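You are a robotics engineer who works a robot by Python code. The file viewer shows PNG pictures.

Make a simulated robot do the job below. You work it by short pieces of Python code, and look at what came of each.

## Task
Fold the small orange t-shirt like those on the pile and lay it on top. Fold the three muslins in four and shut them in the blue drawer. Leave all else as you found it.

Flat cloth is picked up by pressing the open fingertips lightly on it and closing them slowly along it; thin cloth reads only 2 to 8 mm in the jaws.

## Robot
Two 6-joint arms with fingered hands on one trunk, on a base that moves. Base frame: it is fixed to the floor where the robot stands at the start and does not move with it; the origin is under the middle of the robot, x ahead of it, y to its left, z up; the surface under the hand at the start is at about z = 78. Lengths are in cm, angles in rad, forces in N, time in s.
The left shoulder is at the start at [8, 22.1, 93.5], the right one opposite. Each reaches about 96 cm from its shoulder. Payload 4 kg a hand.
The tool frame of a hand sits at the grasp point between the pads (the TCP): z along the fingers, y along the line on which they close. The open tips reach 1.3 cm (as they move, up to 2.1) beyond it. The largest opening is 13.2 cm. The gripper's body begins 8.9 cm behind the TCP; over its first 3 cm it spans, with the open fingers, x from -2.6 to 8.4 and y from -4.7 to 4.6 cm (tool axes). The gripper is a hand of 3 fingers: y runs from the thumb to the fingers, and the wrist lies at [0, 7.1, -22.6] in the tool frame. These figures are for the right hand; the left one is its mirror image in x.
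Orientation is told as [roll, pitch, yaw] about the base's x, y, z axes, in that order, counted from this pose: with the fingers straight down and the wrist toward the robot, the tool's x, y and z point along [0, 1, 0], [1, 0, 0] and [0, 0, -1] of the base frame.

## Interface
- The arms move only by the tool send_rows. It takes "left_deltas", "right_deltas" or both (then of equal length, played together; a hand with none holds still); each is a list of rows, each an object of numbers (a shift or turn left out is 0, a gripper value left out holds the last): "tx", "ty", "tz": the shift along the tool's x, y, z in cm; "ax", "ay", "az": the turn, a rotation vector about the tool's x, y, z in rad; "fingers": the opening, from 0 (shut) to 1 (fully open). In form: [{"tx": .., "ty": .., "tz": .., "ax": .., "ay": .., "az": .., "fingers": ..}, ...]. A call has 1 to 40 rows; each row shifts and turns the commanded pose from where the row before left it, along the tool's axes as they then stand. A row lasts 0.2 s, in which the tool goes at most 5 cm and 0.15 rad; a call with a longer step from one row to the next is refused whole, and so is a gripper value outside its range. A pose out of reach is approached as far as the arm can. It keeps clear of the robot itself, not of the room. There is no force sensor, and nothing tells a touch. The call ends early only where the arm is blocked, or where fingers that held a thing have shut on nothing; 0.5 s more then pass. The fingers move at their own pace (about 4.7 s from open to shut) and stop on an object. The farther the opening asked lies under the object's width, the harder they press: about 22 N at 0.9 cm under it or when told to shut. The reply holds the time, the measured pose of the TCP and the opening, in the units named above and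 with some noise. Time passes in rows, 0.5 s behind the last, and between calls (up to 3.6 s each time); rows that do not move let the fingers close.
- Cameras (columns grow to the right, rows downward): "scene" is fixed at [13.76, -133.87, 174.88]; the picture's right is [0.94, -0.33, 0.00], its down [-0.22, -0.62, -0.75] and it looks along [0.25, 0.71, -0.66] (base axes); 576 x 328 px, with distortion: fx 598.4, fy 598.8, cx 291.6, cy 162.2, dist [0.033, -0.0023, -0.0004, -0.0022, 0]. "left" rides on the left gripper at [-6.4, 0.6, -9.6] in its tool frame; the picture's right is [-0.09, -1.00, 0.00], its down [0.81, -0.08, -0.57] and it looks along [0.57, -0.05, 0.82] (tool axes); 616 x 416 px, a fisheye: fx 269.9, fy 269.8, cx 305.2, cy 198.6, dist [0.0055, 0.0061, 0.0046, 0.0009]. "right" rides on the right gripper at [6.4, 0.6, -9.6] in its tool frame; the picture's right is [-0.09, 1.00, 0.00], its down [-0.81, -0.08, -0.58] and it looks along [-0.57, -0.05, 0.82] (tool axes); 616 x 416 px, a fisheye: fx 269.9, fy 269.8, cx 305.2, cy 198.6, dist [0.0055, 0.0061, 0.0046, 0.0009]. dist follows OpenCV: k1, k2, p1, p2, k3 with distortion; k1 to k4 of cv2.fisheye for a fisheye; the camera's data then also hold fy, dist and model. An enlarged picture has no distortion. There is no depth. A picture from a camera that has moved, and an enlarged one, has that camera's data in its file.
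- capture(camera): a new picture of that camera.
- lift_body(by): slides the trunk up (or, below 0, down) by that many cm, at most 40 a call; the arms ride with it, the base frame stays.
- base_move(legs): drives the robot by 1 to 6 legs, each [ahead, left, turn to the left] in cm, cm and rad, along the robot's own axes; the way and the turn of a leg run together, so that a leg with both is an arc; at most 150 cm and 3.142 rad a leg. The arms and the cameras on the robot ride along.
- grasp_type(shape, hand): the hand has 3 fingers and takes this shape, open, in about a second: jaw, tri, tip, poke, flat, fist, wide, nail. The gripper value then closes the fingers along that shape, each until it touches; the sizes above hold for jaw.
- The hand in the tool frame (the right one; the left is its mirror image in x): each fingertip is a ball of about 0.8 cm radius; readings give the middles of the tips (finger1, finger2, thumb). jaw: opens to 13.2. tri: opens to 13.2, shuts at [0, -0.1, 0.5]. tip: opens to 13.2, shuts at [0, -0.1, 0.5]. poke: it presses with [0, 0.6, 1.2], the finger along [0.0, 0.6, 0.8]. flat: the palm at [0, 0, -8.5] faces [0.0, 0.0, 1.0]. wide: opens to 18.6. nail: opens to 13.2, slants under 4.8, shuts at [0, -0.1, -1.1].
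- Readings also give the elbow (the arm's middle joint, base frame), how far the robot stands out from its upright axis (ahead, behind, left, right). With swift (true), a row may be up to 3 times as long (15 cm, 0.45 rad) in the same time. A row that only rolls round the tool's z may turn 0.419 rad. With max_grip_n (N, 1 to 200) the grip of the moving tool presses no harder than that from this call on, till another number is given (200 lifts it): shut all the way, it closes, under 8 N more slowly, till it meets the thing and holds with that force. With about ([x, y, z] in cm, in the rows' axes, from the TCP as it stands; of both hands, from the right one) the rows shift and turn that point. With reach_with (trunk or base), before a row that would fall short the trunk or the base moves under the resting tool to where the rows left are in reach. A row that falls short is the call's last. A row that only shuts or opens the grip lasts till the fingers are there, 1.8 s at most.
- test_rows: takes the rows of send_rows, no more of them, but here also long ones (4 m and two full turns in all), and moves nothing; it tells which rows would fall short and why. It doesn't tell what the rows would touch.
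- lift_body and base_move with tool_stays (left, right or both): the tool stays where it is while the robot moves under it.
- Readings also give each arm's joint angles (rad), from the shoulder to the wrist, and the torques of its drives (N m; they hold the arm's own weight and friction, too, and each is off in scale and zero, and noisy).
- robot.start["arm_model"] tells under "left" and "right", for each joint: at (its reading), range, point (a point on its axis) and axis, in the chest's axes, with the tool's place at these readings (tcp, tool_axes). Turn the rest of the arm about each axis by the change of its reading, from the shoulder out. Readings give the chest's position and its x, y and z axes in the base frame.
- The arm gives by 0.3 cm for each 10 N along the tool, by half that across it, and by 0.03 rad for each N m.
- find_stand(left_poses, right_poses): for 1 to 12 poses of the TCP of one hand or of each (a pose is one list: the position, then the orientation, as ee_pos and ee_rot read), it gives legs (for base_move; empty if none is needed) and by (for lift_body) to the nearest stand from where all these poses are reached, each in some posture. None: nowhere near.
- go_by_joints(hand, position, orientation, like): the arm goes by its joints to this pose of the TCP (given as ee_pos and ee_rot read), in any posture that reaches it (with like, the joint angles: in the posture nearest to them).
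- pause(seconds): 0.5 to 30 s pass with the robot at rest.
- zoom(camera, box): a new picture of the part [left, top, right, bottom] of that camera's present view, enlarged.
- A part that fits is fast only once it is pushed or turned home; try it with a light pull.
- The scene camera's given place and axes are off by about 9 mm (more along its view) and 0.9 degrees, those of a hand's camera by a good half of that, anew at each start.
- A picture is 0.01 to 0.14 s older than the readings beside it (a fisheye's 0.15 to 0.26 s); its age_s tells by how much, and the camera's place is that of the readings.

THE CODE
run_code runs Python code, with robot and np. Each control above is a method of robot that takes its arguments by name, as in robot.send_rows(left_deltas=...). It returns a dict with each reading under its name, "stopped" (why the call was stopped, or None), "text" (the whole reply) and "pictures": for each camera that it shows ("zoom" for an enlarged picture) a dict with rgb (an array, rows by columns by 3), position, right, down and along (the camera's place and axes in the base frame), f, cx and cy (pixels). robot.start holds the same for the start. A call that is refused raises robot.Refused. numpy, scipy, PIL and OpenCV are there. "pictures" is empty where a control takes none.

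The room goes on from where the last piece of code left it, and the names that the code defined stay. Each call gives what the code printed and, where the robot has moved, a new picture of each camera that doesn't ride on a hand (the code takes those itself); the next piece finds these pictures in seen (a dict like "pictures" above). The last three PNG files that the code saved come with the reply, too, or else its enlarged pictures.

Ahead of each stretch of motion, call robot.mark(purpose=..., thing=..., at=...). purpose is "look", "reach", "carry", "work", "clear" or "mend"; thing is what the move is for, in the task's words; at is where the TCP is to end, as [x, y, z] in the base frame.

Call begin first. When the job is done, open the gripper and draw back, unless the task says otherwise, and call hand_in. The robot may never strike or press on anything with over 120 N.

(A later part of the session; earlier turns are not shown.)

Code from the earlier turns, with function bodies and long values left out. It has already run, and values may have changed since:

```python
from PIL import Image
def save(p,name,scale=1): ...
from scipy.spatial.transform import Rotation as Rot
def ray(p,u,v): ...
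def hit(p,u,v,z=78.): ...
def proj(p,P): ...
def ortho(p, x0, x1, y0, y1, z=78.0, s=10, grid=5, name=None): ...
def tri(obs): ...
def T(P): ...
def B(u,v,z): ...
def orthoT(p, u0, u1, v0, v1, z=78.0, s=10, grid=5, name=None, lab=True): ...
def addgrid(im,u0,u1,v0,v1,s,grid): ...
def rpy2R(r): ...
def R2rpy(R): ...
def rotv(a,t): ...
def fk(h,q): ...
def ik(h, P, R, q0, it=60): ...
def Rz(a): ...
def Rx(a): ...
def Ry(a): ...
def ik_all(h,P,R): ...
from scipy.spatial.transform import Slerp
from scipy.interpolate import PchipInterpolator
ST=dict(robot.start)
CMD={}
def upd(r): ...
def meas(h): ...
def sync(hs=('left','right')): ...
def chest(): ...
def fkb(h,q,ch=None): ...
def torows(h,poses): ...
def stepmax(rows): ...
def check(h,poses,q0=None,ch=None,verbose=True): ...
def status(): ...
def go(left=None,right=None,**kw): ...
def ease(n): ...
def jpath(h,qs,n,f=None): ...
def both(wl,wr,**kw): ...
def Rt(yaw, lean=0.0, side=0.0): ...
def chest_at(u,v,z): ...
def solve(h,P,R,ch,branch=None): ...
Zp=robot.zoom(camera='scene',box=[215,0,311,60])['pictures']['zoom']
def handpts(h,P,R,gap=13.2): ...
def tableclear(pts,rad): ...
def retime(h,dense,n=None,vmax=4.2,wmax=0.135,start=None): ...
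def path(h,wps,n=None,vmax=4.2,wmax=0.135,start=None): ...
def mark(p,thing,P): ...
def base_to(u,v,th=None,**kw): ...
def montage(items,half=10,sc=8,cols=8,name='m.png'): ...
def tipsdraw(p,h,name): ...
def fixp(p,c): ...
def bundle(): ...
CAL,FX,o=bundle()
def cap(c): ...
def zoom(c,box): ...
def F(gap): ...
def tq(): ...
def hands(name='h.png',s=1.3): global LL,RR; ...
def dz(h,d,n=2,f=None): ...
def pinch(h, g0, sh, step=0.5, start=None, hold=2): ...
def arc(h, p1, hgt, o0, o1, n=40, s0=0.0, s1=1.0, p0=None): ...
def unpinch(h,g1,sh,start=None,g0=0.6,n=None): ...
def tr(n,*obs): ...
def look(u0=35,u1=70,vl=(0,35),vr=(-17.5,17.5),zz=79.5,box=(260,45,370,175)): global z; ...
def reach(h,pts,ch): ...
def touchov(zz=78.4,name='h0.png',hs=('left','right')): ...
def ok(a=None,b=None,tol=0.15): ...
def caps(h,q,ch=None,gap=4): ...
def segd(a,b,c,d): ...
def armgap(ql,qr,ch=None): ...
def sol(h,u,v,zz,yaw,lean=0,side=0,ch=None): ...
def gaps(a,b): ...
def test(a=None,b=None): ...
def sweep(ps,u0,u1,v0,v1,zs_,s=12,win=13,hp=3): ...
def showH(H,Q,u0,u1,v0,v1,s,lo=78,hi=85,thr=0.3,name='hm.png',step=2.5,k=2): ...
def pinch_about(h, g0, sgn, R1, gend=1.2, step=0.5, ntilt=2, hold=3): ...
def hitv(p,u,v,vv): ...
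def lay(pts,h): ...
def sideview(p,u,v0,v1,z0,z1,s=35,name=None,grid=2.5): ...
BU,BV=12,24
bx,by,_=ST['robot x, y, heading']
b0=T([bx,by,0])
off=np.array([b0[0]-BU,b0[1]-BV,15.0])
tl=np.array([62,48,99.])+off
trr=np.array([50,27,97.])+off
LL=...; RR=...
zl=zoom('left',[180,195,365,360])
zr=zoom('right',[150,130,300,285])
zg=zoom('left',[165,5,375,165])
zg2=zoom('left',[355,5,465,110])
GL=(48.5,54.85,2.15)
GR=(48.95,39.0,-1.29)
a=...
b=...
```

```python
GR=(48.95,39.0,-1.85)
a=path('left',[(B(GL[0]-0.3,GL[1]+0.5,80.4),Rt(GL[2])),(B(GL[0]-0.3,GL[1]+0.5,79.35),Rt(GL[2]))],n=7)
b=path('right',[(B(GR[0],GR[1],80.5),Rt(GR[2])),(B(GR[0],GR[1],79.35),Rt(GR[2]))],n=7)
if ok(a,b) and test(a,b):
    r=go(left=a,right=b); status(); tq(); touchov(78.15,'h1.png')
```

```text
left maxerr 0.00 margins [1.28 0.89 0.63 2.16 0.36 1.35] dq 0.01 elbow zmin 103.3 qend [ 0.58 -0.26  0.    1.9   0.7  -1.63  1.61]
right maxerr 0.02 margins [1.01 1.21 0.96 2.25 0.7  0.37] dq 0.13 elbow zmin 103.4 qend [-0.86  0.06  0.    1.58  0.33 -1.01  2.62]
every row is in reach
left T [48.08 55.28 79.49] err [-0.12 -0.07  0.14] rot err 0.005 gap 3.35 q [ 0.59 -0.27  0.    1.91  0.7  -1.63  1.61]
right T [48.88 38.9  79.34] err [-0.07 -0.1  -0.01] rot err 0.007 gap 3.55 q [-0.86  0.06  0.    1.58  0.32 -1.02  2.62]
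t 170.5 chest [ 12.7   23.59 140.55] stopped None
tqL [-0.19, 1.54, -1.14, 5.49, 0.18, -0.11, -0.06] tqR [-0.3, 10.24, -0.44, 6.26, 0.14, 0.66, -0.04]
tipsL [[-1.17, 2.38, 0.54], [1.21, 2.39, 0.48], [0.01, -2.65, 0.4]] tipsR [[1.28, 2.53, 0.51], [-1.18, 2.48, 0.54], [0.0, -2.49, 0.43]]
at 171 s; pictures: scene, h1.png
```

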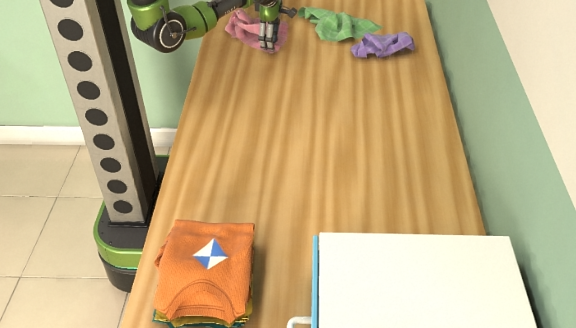

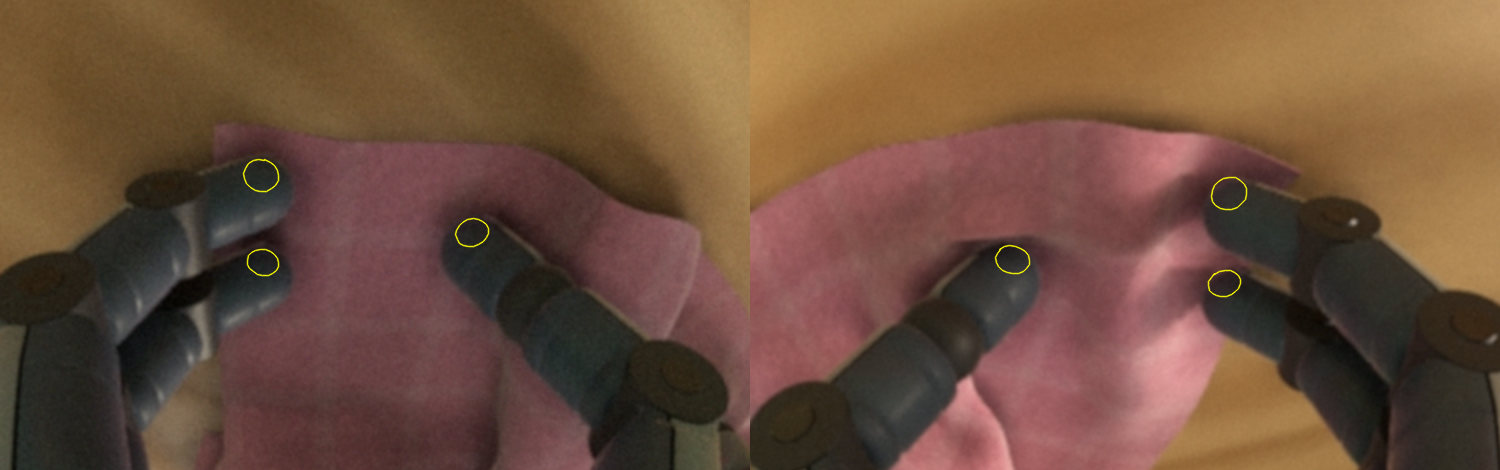

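```python
a=pinch('left',3.3,-0.9,hold=3); b=pinch('right',3.5,-0.9,hold=3)
n=max(len(a),len(b)); a+=[a[-1]]*(n-len(a)); b+=[b[-1]]*(n-len(b))
pa=T(a[-1][0]); pb=T(b[-1][0]); print(pa,pb)
a+=path('left',[(B(pa[0],pa[1],81.5),Rt(2.1)),(B(pa[0]+0.5,pa[1]+0.5,86),Rt(1.95,0.15))],n=7,start=a[-1][:2])
b+=path('right',[(B(pb[0],pb[1],81.5),Rt(-1.85)),(B(pb[0],pb[1]-2,86),Rt(-1.75,0.15))],n=7,start=b[-1][:2])
if ok(a,b) and test(a,b):
    r=go(left=a,right=b); status(); tq(); hands('h0.png'); z=zoom('scene',(215,0,311,60)); save(z,'z0.png',1.8)
```

```text
[49.01 54.11 79.35] [49.38 40.51 79.35]
left maxerr 0.01 margins [1.27 0.88 0.48 2.08 0.22 1.35] dq 0.05 elbow zmin 103.3 qend [ 0.6  -0.27  0.    2.08  0.78 -1.79  1.49]
right maxerr 0.00 margins [0.97 1.17 0.76 2.54 0.88 0.35] dq 0.06 elbow zmin 103.2 qend [-0.89  0.02  0.    1.8   0.25 -1.13  2.56]
every row is in reach
STOPPED stopped in row 16 (left hand): the held thing left the tool; the commanded pose is now the measured one
time_s: 174.6
left_ee_pos: [65.62, 33.01, 85.6]
left_ee_rot: [-0.12, 0.052, 1.59]
left_finger_gap: 0.0
left_shape: jaw
left_fingertips: [[-1.17, 0.38, 0.52], [1.19, 0.48, 0.46], [0.07, -0.41, 0.3]]
left_joint angles: [0.593, -0.276, 0.0, 2.08, 0.778, -1.785, 1.508]
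left_joint torques: [-0.38, 2.41, -1.61, 6.39, 0.39, 0.02, -0.11]
left_elbow: [29.3, 33.6, 103.4]
right_ee_pos: [59.99, 18.39, 85.53]
right_ee_rot: [0.133, 0.024, -2.126]
right_finger_gap: 0.59
right_shape: jaw
right_fingertips: [[1.15, 0.53, 0.4], [-1.26, 0.71, 0.29], [-0.06, -0.43, 0.01]]
right_joint angles: [-0.897, 0.026, 0.0, 1.789, 0.248, -1.122, 2.578]
right_joint torques: [-0.64, 10.09, -0.2, 6.87, 0.03, 0.59, -0.07]
right_elbow: [23.8, -3.7, 103.2]
left joints allow a turn about the tool's z of: [0.349, -0.698]
right joints allow a turn about the tool's z of: [0.175, -1.571]
trunk travel left (down, up): [-65.8, 18.2]
robot x, y, heading: [20.18, 17.49, -0.373]
stands out: [44.0, 29.0, 44.0, 32.0]
chest position: [20.4, 17.45, 140.54]
chest axes: [[0.9318, -0.363, -0.0011], [0.363, 0.9318, -0.0006], [0.0013, 0.0002, 1.0]]
stopped in row 16 (left hand): the held thing left the tool; the commanded pose is now the measured one
left T [49.35 54.41 85.6 ] err [0. 0. 0.] rot err 0.000 gap 0.0 q [ 0.59 -0.28  0.    2.08  0.78 -1.78  1.51]
right T [49.36 38.74 85.53] err [0. 0. 0.] rot err 0.000 gap 0.59 q [-0.9   0.03  0.    1.79  0.25 -1.12  2.58]
t 174.6 chest [ 12.76  23.62 140.54] stopped stopped in row 16 (left hand): the held thing left the tool; the commanded pose is now the measured one
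tqL [-0.38, 2.41, -1.61, 6.39, 0.39, 0.02, -0.11] tqR [-0.64, 10.09, -0.2, 6.87, 0.03, 0.59, -0.07]
tipsL [[-1.17, 0.38, 0.52], [1.19, 0.48, 0.46], [0.07, -0.41, 0.3]] tipsR [[1.15, 0.53, 0.4], [-1.26, 0.71, 0.29], [-0.06, -0.43, 0.01]]
at 175 s; pictures: scene, h0.png, z0.png
```

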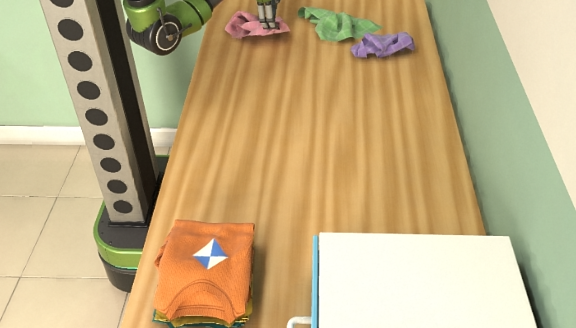

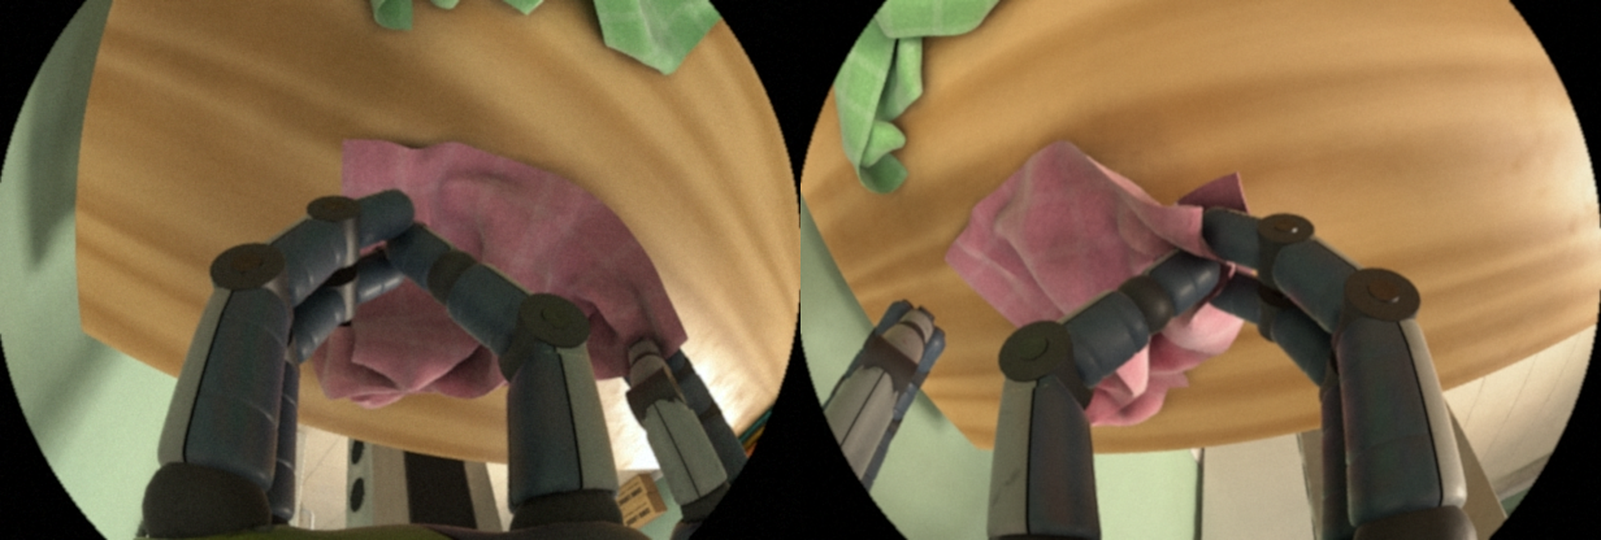

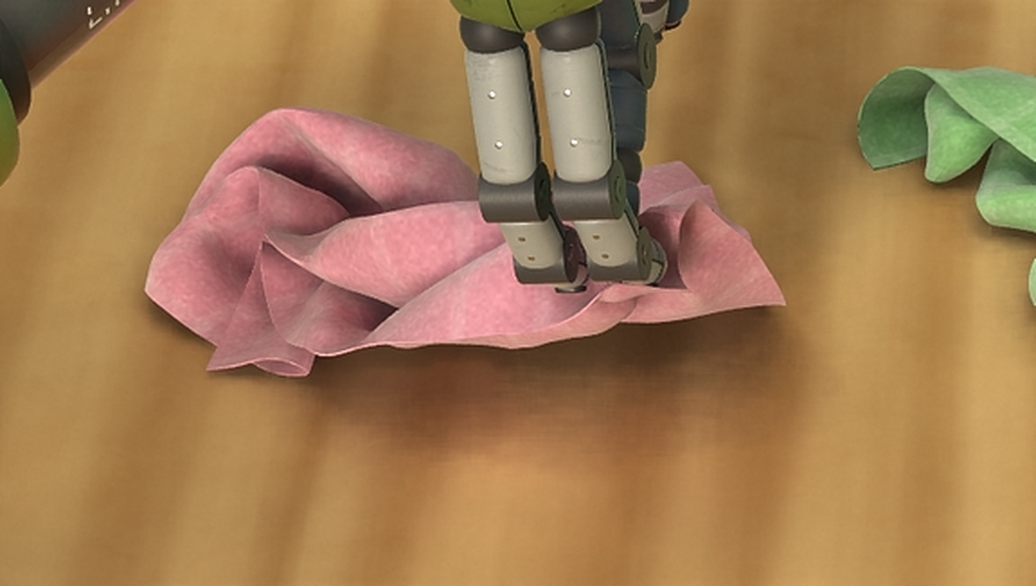

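```python
zl=zoom('left',[250,85,450,260]); 
a=orthoT(zl,40,60,42,62,z=78.15,s=35,grid=2.5); b=orthoT(RR,40,60,42,62,z=78.15,s=35,grid=2.5)
Image.fromarray(np.hstack([a,b])).save('o1.png')
def level(R,g):  # turn about the tool's x so that the thumb's tip is as low as the fingers'
    return R@Rx(-0.11/(g+1.7))
Rr=level(Rt(2.0),4); print([(Rr@np.array(t))[2] for t in ([0,2.85,0.52],[0,-2.85,0.42])])
```

```text
[np.float64(-0.4649065870186762), np.float64(-0.4749183799402323)]
at 177 s; pictures: o1.png
```

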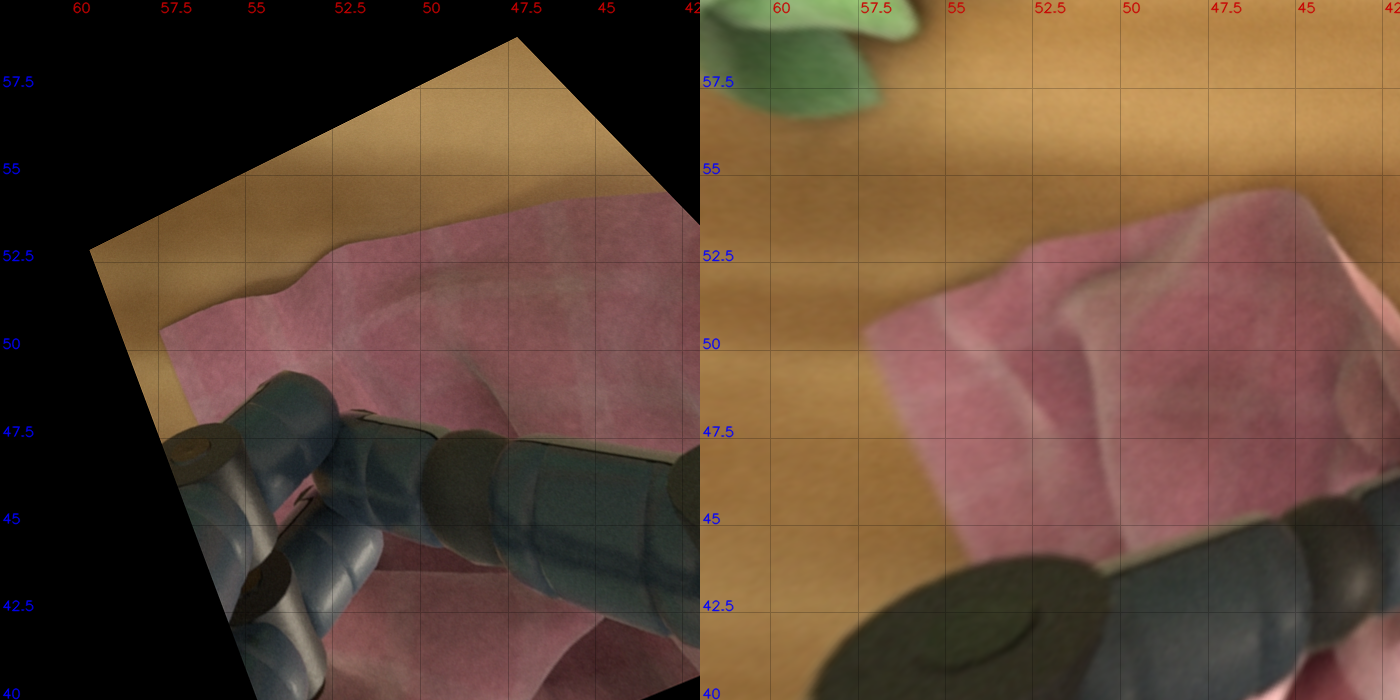

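```python
def pinchL(P,R,g0,sh,step=0.5,hold=3):
    y=R[:,1].copy(); out=[]; g=g0
    while g>0.01:
        g=max(g-step,0) if g>1.9 else max(g-0.56,0)
        out.append((P+y*sh*(g0-g)/2,level(R,max(g,0.3)),F(g) if g>1.35 else 0.))
    return out+[(out[-1][0],out[-1][1],0.)]*hold
ZP=79.25
GL=(50.4,53.3,1.96); Rg=Rt(GL[2])
a=path('left',[(B(GL[0],GL[1],83.5),level(Rg,3.9),F(3.9)),(B(GL[0],GL[1],80.2),level(Rg,3.9),F(3.9))],n=8)
a+=[(B(GL[0],GL[1],zz),level(Rg,3.9),None) for zz in (79.7,ZP,ZP)]
a+=pinchL(a[-1][0],Rg,3.9,-0.4)
if ok(a,None) and test(a,None):
    mark('mend','pink muslin',B(GL[0],GL[1],ZP))
    r=go(left=a); status(); tq(); hands('h0.png'); zl=zoom('left',[230,100,390,260]); save(zl,'z1.png',1.2)
```

```text
left maxerr 0.02 margins [1.29 0.89 0.5  2.09 0.22 1.37] dq 0.04 elbow zmin 103.0 qend [ 0.42 -0.21  0.    1.86  0.64 -1.65  1.6 ]
every row is in reach
left T [50.75 52.64 79.33] err [0.05 0.06 0.08] rot err 0.006 gap 0.82 q [ 0.42 -0.21  0.    1.87  0.64 -1.65  1.6 ]
right T [49.35 38.74 85.54] err [-0.01 -0.    0.01] rot err 0.002 gap 0.54 q [-0.9   0.03  0.    1.79  0.24 -1.12  2.58]
t 184.0 chest [ 12.74  23.61 140.55] stopped None
tqL [-0.46, 2.69, -1.41, 5.76, 0.4, 0.09, -0.05] tqR [-0.12, 10.42, -0.8, 7.19, 0.09, 0.65, -0.13]
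tipsL [[-1.19, 0.79, 0.33], [1.24, 0.58, 0.37], [-0.01, -0.37, -0.11]] tipsR [[1.15, 0.53, 0.4], [-1.26, 0.71, 0.29], [-0.06, -0.43, 0.01]]
at 185 s; pictures: scene, h0.png, z1.png
```

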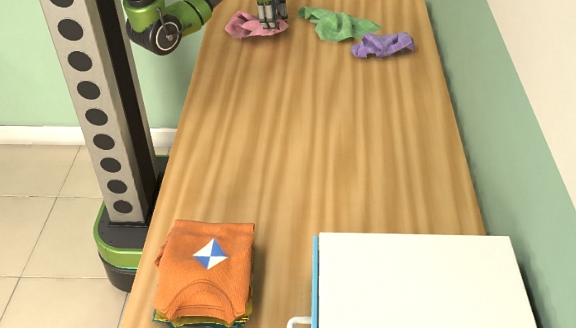

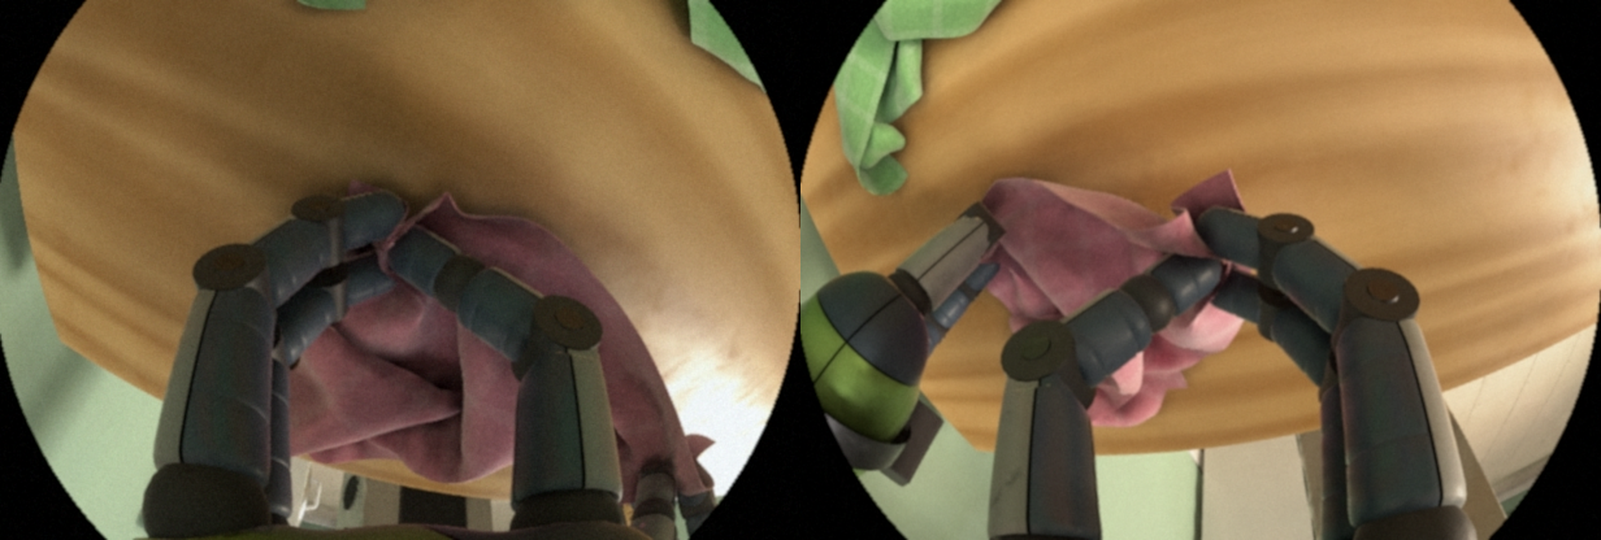

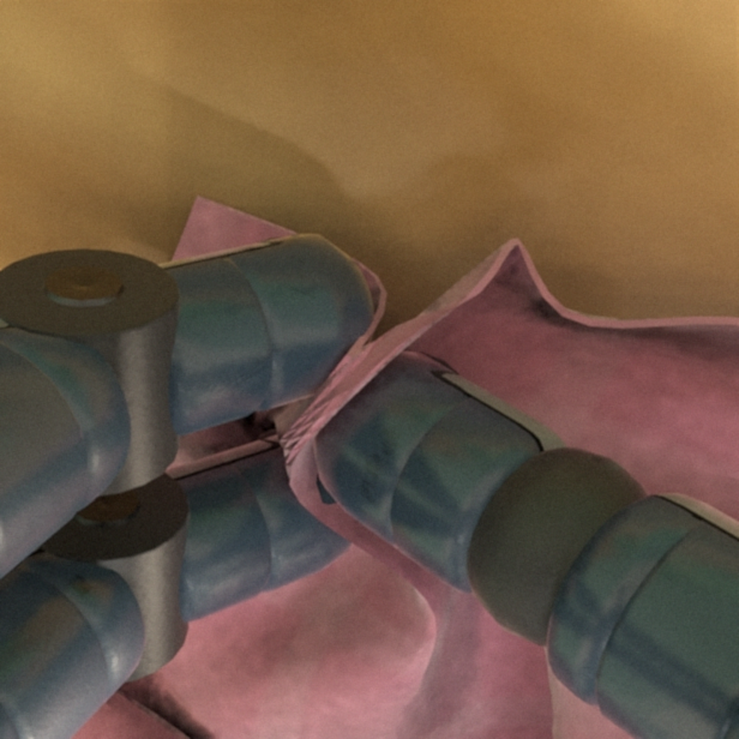

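```python
for zs in (140.5,145,149):
    ch=chest_at(0,0,zs); print('trunk',zs)
    for x,zz,lean in [(45,110,0.8),(52,110,0.8),(60,110,0.8),(68,108,0.8),(68,108,0.5),(55,97,0.5),(42,86,0.3),(38,81,0.2),(50,92,0.2),(62,79.3,0),(66,79.3,0)]:
        q,e,m=sol('left',x,9,zz,1.6,lean,0,ch); print('  ',x,zz,lean,e,m,np.round(q,2))
```

```text
trunk 140.5
   45 110 0.8 2.05 0.0 [-0.28 -0.22  0.    2.57  0.48 -1.46  1.77]
   52 110 0.8 0.0 0.14 [-0.21 -0.03  0.    2.43  0.54 -1.49  1.73]
   60 110 0.8 0.0 0.37 [-0.17  0.15  0.    2.2   0.57 -1.47  1.68]
   68 108 0.8 0.0 0.64 [-0.14  0.3   0.    1.92  0.61 -1.37  1.58]
   68 108 0.5 0.0 0.37 [-0.12  0.48  0.    1.77  0.63 -1.63  1.79]
   55 97 0.5 0.0 0.52 [-0.17  0.03  0.    2.05  0.61 -1.48  1.72]
   42 86 0.3 0.02 0.5 [-0.22 -0.27  0.    2.07  0.63 -1.37  1.72]
   38 81 0.2 0.01 0.59 [-0.23 -0.32  0.    1.98  0.65 -1.32  1.71]
   50 92 0.2 0.0 0.37 [-0.16  0.04  0.    1.96  0.65 -1.64  1.86]
   62 79.3 0 0.02 0.6 [-0.11  0.48  0.    0.99  0.7  -1.4   1.61]
   66 79.3 0 0.0 0.66 [-0.1   0.65  0.    0.69  0.72 -1.31  1.53]
trunk 145
   45 110 0.8 0.0 0.04 [-0.28 -0.31  0.    2.52  0.5  -1.3   1.68]
   52 110 0.8 0.01 0.21 [-0.21 -0.12  0.    2.36  0.55 -1.35  1.65]
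   60 110 0.8 0.0 0.43 [-0.17  0.08  0.    2.13  0.59 -1.36  1.6 ]
   68 108 0.8 0.01 0.72 [-0.14  0.25  0.    1.85  0.63 -1.27  1.51]
   68 108 0.5 0.0 0.46 [-0.12  0.42  0.    1.72  0.63 -1.54  1.72]
   55 97 0.5 0.0 0.61 [-0.17 -0.01  0.    1.96  0.62 -1.37  1.64]
   42 86 0.3 0.01 0.63 [-0.22 -0.27  0.    1.94  0.65 -1.26  1.64]
   38 81 0.2 0.01 0.72 [-0.23 -0.31  0.    1.84  0.67 -1.22  1.63]
   50 92 0.2 0.01 0.47 [-0.16  0.01  0.    1.86  0.65 -1.53  1.78]
   62 79.3 0 0.01 0.72 [-0.11  0.54  0.    0.76  0.73 -1.27  1.5 ]
   66 79.3 0 0.52 0.34 [-0.1   0.75  0.    0.38  0.77 -1.15  1.37]
trunk 149
   45 110 0.8 0.0 0.13 [-0.28 -0.37  0.    2.44  0.52 -1.17  1.6 ]
   52 110 0.8 0.01 0.29 [-0.21 -0.18  0.    2.28  0.57 -1.24  1.57]
   60 110 0.8 0.0 0.5 [-0.17  0.03  0.    2.07  0.6  -1.26  1.53]
   68 108 0.8 0.01 0.79 [-0.14  0.21  0.    1.78  0.65 -1.18  1.44]
   68 108 0.5 0.0 0.55 [-0.12  0.38  0.    1.66  0.64 -1.46  1.66]
   55 97 0.5 0.0 0.7 [-0.17 -0.03  0.    1.86  0.64 -1.27  1.57]
   42 86 0.3 0.01 0.75 [-0.22 -0.27  0.    1.82  0.67 -1.17  1.56]
   38 81 0.2 0.0 0.86 [-0.23 -0.29  0.    1.71  0.7  -1.13  1.55]
   50 92 0.2 0.01 0.57 [-0.16 -0.    0.    1.76  0.66 -1.44  1.71]
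   62 79.3 0 0.01 0.27 [-0.11  0.71  0.    0.31  0.81 -1.07  1.29]
   66 79.3 0 2.97 0.37 [-0.11  0.69  0.    0.4   0.75 -1.11  1.36]
at 185 s; pictures: none, as the robot has not moved
```

```python
def two(wps,n=None,**kw):
    # wps: (u,v,z,sep,lean[,yaw]) of the middle; hands side by side along v
    wl=[(B(w[0],w[1]+w[3]/2,w[2]),Rt(w[5] if len(w)>5 else 1.6,w[4])) for w in wps]
    wr=[(B(w[0],w[1]-w[3]/2,w[2]),Rt(-(w[5] if len(w)>5 else 1.6),w[4])) for w in wps]
    return wl,wr
def dual(wl,wr,n=None,vmax=3.5,wmax=0.12,sl=None,sr=None):
    # both hands along one common parameter
    S={'left':sl or CMD['left'],'right':sr or CMD['right']}; W={'left':wl,'right':wr}; D={}
    for h in W:
        D[h]=(np.array([S[h][0]]+[w[0] for w in W[h]]),Rot.from_matrix([S[h][1]]+[w[1] for w in W[h]]))
    def metric(Ps,Rs): return np.maximum(np.linalg.norm(np.diff(Ps,axis=0),axis=1)/vmax,(Rs[:-1].inv()*Rs[1:]).magnitude()/wmax)
    seg=np.maximum(np.maximum(metric(*D['left']),metric(*D['right'])),1e-3); L=np.r_[0,np.cumsum(seg)]; L/=L[-1]
    ss=np.linspace(0,1,200); E={h:(PchipInterpolator(L,D[h][0]),Slerp(L,D[h][1])) for h in W}
    seg=np.maximum(*[metric(E[h][0](ss),E[h][1](ss)) for h in W])+1e-9; M=np.r_[0,np.cumsum(seg)]; tot=M[-1]; M/=tot
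    n=n or max(1,int(np.ceil(tot+min(2,tot/3)))); out={h:[] for h in W}
    for s in np.clip(np.interp(ease(n),M,ss),0,1):
        i=int(np.clip(np.searchsorted(L,s-1e-9)-1,0,len(wl)-1))
        for h in W: out[h].append((E[h][0](s),E[h][1](s).as_matrix(),W[h][i][2] if len(W[h][i])>2 else None))
    return out['left'],out['right']
def seps(a,b): return [round(float(np.linalg.norm(x[0]-y[0])),1) for x,y in zip(a,b)]
a,b=dual(*two([(50.5,44,87,15.3,0.2,1.75),(53,35,96,15.6,0.45),(61,26,106,16,0.75),(66,23,112,16,0.85)]),vmax=3.0)
print(len(a),gaps(a,b),seps(a,b))
if ok(a,b) and test(a,b):
    mark('carry','pink muslin',B(66,23,112))
    r=go(left=a,right=b); status(); hands('h0.png'); z=zoom('scene',(250,0,400,90)); save(z,'z0.png',1.8)
```

```text
18 (2.8, 7, 7) [15.1, 14.7, 14.9, 15.5, 15.8, 15.8, 15.7, 15.6, 15.6, 15.7, 15.8, 15.9, 16.0, 16.0, 16.0, 16.0, 16.0, 16.0]
left maxerr 0.01 margins [1.38 0.8  0.1  2.06 0.17 1.26] dq 0.09 elbow zmin 102.9 qend [-0.26  0.01  0.    2.42  0.49 -1.47  1.75]
right maxerr 0.02 margins [0.98 0.96 0.13 2.34 0.53 0.43] dq 0.09 elbow zmin 102.9 qend [-0.22  0.01  0.    2.43  0.53 -1.48  1.72]
every row is in reach
left T [ 65.97  30.99 111.94] err [-0.03 -0.01 -0.06] rot err 0.003 gap 0.77 q [-0.26  0.    0.    2.44  0.49 -1.47  1.74]
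right T [ 65.93  15.02 112.01] err [-0.07  0.02  0.01] rot err 0.004 gap 0.53 q [-0.23  0.    0.    2.44  0.52 -1.48  1.73]
t 193.5 chest [ 12.83  23.52 140.54] stopped None
at 194 s; pictures: scene, h0.png, z0.png
```

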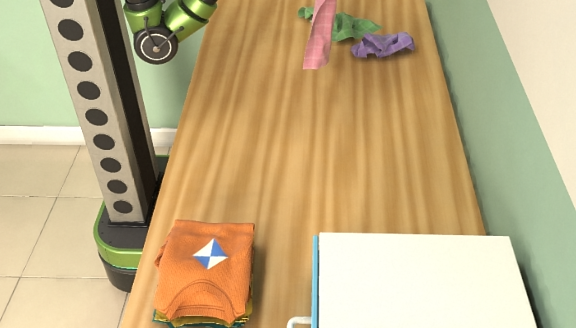

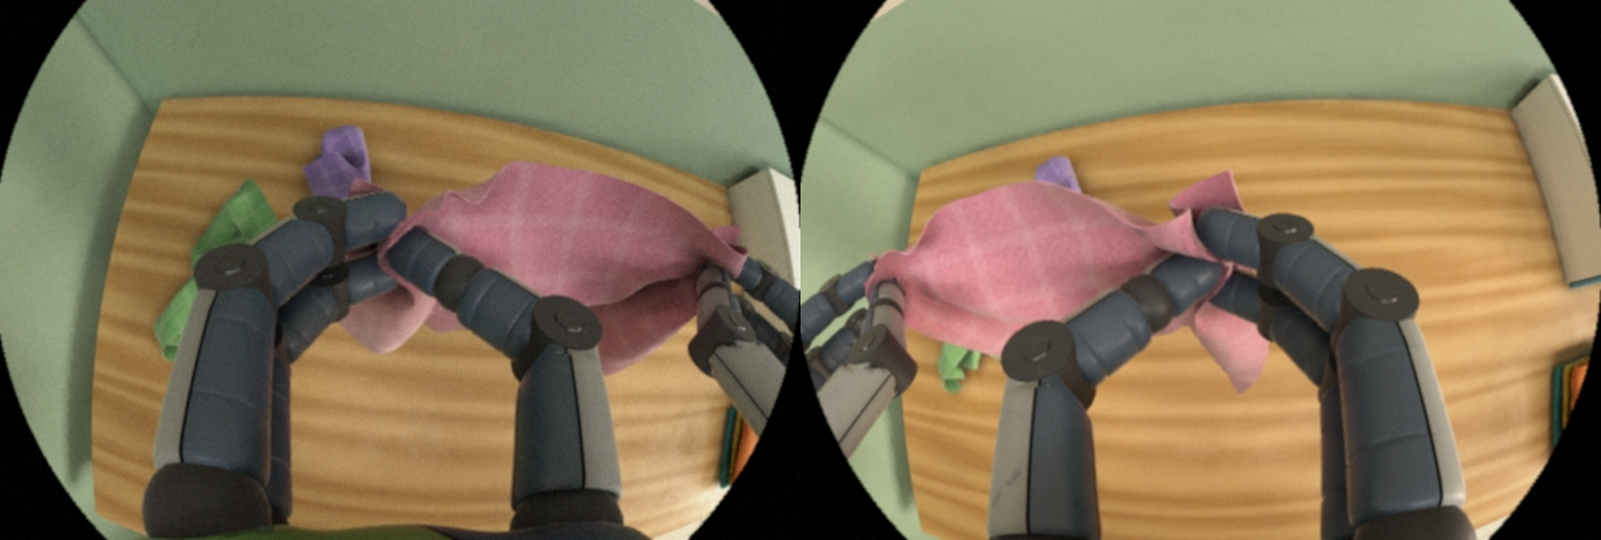

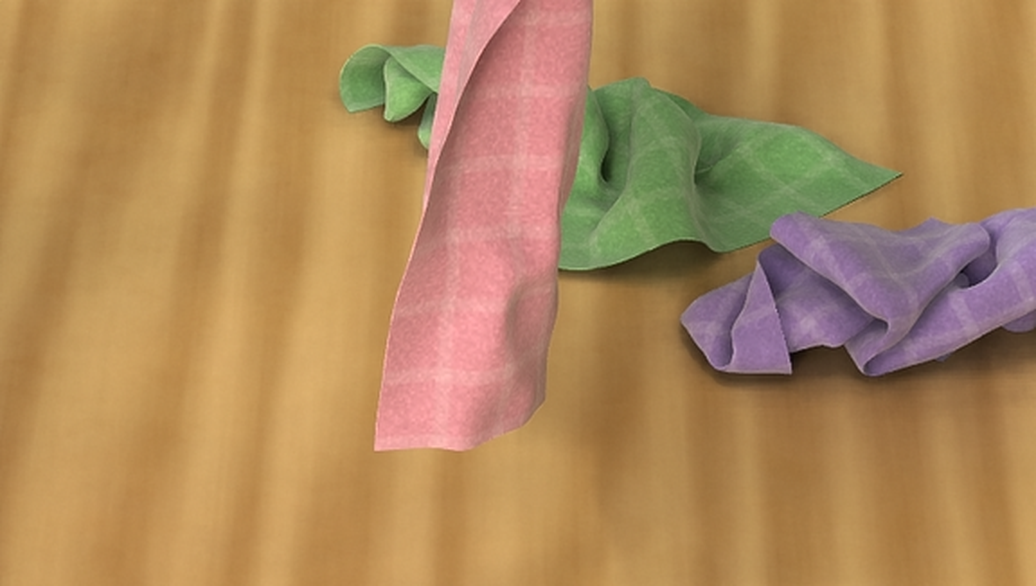

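```python
import inspect
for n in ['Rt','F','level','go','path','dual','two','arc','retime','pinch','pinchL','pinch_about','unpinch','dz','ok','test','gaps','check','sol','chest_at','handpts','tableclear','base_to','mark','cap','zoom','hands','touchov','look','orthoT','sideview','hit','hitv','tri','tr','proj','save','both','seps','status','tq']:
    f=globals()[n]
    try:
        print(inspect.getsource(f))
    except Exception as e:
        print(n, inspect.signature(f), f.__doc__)
status()
p=cap('scene'); save(p,'s0',2)
```

```text
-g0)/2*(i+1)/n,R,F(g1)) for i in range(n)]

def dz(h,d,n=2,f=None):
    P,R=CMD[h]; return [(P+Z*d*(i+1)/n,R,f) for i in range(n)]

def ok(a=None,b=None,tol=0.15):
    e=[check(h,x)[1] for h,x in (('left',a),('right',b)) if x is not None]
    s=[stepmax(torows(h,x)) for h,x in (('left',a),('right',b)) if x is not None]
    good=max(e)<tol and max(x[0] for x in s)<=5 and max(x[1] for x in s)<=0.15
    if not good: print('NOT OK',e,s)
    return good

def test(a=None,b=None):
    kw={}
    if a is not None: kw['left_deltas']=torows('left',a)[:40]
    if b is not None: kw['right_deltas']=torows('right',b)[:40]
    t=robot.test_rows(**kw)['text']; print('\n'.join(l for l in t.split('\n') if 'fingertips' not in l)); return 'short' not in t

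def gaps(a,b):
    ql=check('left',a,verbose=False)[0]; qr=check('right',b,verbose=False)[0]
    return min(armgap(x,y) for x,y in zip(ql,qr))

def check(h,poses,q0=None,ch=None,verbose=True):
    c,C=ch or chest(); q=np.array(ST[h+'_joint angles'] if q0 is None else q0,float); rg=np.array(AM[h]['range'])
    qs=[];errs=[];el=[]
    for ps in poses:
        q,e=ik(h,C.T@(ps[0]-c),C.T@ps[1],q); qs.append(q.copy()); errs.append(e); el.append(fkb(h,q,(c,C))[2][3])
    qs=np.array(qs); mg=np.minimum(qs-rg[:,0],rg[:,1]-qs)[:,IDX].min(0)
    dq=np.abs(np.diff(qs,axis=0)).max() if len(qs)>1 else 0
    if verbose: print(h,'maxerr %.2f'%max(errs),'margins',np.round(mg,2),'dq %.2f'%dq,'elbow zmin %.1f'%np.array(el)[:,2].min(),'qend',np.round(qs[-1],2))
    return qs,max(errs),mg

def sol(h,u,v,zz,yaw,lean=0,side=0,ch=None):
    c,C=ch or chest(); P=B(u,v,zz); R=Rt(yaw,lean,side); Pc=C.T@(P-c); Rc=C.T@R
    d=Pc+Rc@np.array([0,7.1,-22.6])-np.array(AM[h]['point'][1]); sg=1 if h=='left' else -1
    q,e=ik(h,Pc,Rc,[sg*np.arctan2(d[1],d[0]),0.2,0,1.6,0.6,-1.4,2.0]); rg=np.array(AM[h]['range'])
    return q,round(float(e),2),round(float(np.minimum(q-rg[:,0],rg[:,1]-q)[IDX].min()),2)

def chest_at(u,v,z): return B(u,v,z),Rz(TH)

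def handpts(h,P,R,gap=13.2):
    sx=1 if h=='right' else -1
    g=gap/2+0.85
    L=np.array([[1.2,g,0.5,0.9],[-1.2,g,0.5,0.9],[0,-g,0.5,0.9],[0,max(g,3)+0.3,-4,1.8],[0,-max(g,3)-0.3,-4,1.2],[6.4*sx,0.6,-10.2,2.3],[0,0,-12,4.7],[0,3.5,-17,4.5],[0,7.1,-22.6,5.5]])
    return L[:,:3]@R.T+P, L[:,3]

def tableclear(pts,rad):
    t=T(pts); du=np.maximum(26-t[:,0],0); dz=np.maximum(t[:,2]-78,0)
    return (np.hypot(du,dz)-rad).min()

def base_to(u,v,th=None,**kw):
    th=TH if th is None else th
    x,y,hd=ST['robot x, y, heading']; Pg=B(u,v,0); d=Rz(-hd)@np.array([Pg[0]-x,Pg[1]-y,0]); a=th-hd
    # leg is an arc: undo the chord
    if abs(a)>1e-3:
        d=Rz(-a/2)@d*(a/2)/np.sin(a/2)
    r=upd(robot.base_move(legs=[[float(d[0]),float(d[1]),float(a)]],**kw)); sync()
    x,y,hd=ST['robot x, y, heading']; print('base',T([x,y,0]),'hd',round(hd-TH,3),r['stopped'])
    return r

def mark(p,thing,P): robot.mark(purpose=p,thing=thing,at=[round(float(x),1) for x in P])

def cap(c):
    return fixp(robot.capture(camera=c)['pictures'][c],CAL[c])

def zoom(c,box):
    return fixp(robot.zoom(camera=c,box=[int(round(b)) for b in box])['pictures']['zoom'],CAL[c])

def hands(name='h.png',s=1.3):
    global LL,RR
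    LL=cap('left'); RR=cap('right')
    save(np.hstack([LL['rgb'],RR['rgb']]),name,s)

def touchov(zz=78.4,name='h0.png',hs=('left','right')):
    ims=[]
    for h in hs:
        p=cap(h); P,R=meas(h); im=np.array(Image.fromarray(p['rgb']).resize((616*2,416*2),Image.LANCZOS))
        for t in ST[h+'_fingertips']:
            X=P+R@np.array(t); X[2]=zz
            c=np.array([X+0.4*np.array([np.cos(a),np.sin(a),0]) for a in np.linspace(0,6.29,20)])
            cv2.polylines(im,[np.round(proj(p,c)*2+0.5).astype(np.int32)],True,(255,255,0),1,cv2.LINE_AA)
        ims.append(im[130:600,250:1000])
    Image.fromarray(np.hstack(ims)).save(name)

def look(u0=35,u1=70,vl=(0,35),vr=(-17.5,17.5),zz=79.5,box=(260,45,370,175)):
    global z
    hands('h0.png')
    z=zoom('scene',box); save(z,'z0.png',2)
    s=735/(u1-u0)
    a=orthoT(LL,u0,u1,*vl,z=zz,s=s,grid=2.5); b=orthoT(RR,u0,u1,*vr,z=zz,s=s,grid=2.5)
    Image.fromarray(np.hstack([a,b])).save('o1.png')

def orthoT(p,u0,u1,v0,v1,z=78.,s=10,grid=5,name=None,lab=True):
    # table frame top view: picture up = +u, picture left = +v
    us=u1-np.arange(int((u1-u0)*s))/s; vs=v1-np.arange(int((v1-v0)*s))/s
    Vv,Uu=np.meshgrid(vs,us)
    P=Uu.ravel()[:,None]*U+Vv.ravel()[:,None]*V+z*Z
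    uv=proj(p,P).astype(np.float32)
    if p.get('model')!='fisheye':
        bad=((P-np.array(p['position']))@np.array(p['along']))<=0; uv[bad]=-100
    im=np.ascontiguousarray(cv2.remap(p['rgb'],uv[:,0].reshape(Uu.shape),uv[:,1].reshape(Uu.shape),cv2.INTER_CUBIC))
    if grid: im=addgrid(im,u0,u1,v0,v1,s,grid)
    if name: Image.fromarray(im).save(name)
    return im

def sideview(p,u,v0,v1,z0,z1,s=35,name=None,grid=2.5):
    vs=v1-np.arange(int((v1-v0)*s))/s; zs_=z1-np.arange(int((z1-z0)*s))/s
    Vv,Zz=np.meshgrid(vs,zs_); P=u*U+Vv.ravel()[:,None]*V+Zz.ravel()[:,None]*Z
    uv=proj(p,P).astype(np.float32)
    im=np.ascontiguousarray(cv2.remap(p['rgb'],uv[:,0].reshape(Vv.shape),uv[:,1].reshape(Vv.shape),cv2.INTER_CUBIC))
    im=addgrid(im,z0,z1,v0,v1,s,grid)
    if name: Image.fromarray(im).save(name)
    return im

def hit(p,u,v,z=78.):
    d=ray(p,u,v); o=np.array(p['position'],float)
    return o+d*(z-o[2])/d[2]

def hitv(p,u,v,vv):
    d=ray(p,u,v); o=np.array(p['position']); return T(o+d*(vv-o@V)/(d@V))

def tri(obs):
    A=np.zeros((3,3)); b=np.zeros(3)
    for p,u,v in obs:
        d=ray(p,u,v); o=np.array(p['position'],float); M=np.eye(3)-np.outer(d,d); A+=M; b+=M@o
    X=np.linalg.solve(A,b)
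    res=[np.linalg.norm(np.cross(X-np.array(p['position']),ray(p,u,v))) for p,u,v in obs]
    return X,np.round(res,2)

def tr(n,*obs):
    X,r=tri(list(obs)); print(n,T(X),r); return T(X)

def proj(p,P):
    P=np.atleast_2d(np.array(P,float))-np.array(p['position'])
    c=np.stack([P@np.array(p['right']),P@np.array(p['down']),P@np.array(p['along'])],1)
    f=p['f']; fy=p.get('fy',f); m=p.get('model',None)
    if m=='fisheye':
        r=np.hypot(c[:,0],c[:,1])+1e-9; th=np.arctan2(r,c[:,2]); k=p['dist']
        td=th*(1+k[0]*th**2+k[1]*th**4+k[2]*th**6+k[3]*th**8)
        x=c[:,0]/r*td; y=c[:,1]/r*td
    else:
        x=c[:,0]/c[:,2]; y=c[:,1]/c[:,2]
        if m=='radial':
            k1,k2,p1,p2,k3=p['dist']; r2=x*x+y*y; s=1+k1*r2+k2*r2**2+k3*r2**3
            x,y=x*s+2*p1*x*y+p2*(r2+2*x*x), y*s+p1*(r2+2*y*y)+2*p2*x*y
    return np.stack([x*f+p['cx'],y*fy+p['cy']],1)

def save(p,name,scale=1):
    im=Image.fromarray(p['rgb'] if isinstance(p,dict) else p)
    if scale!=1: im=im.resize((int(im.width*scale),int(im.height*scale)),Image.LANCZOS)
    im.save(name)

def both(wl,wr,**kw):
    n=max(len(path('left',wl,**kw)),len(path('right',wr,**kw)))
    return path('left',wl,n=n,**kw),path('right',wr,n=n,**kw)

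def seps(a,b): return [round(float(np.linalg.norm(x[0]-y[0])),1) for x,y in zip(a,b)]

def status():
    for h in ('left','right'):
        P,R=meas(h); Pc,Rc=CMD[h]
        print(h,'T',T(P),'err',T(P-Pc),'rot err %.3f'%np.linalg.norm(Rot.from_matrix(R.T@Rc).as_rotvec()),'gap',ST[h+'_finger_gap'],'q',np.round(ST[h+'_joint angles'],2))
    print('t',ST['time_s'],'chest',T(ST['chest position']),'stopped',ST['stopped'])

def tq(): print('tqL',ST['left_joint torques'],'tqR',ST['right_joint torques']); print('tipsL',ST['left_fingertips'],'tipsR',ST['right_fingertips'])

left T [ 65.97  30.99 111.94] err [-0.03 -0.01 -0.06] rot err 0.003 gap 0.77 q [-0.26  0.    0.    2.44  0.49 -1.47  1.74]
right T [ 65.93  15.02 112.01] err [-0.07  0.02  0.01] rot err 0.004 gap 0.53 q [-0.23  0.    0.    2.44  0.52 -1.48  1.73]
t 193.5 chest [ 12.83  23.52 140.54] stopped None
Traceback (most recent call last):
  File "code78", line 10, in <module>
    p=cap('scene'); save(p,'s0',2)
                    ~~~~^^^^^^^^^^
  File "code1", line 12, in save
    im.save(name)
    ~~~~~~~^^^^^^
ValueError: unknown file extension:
at 197 s; pictures: none, as the robot has not moved
```

```python
p=cap('scene'); save(p,'s0.png',2)
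```

```text
at 197 s; pictures: s0.png
```

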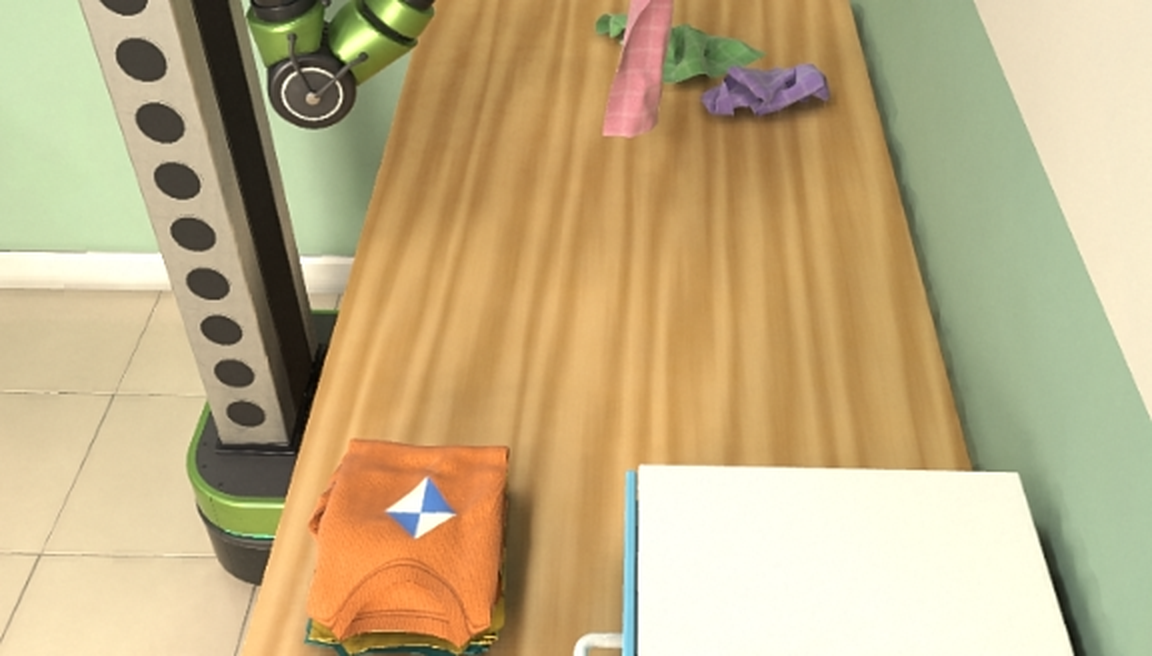

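```python
hands('h0.png')
z=zoom('scene',(255,0,375,90)); print(z['rgb'].shape); save(z,'z0.png',1.8)
tq()
```

```text
(326, 576, 3)
tqL [-0.06, 6.37, -1.19, 5.62, 0.11, 0.77, -0.08] tqR [0.78, 7.39, -0.12, 5.46, 0.23, 1.1, -0.24]
tipsL [[-1.23, 0.66, 0.24], [1.24, 0.58, 0.37], [-0.01, -0.37, -0.11]] tipsR [[1.15, 0.53, 0.4], [-1.25, 0.68, 0.39], [-0.06, -0.43, 0.01]]
at 197 s; pictures: h0.png, z0.png
```

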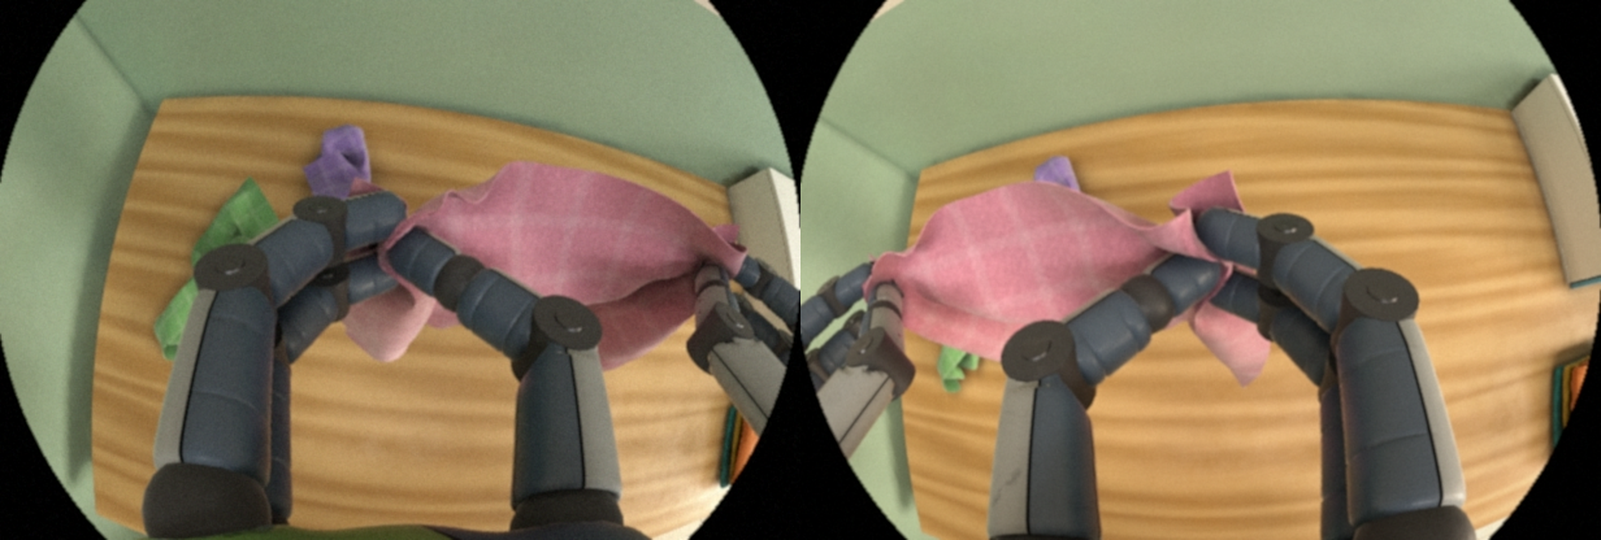

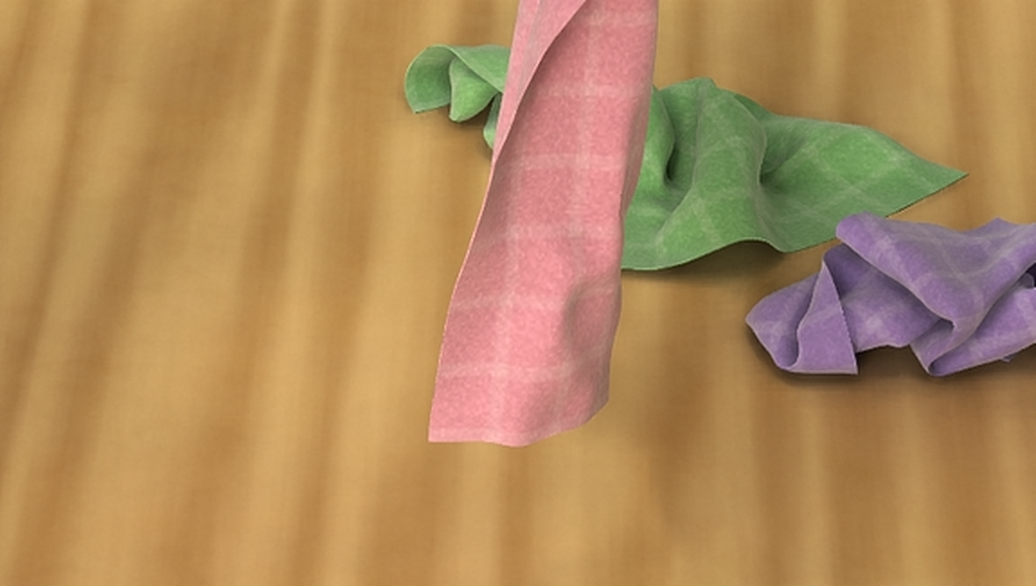

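```python
tr('bottom right',(z,429/1.8,441/1.8),(RR,(1246-801)/1.3,385/1.3))
for y in (441,430,370,300,232,162,95,25): print(y,hitv(z,520/1.8,y/1.8,12.5))
tr('top right tip',(RR,(1230-801)/1.3,172/1.3),(LL,740/1.3,226/1.3))
tr('top edge bump',(RR,(945-801)/1.3,203/1.3),(LL,514/1.3,163/1.3))
a=zoom('left',(230,90,600,320)); b=zoom('right',(30,90,400,320))
save(np.vstack([a['rgb'],b['rgb']]),'zz.png',1.6)
```

```text
bottom right [58.69 13.21 87.58] [0.06 0.06]
441 [62.31 12.5  88.07]
430 [62.3  12.5  88.59]
370 [62.27 12.5  91.4 ]
300 [62.23 12.5  94.6 ]
232 [62.19 12.5  97.61]
162 [ 62.15  12.5  100.64]
95 [ 62.12  12.5  103.46]
25 [ 62.08  12.5  106.33]
top right tip [ 68.46  13.83 113.31] [0.07 0.07]
top edge bump [ 70.02  26.66 111.8 ] [0.13 0.13]
at 197 s; pictures: zz.png
```

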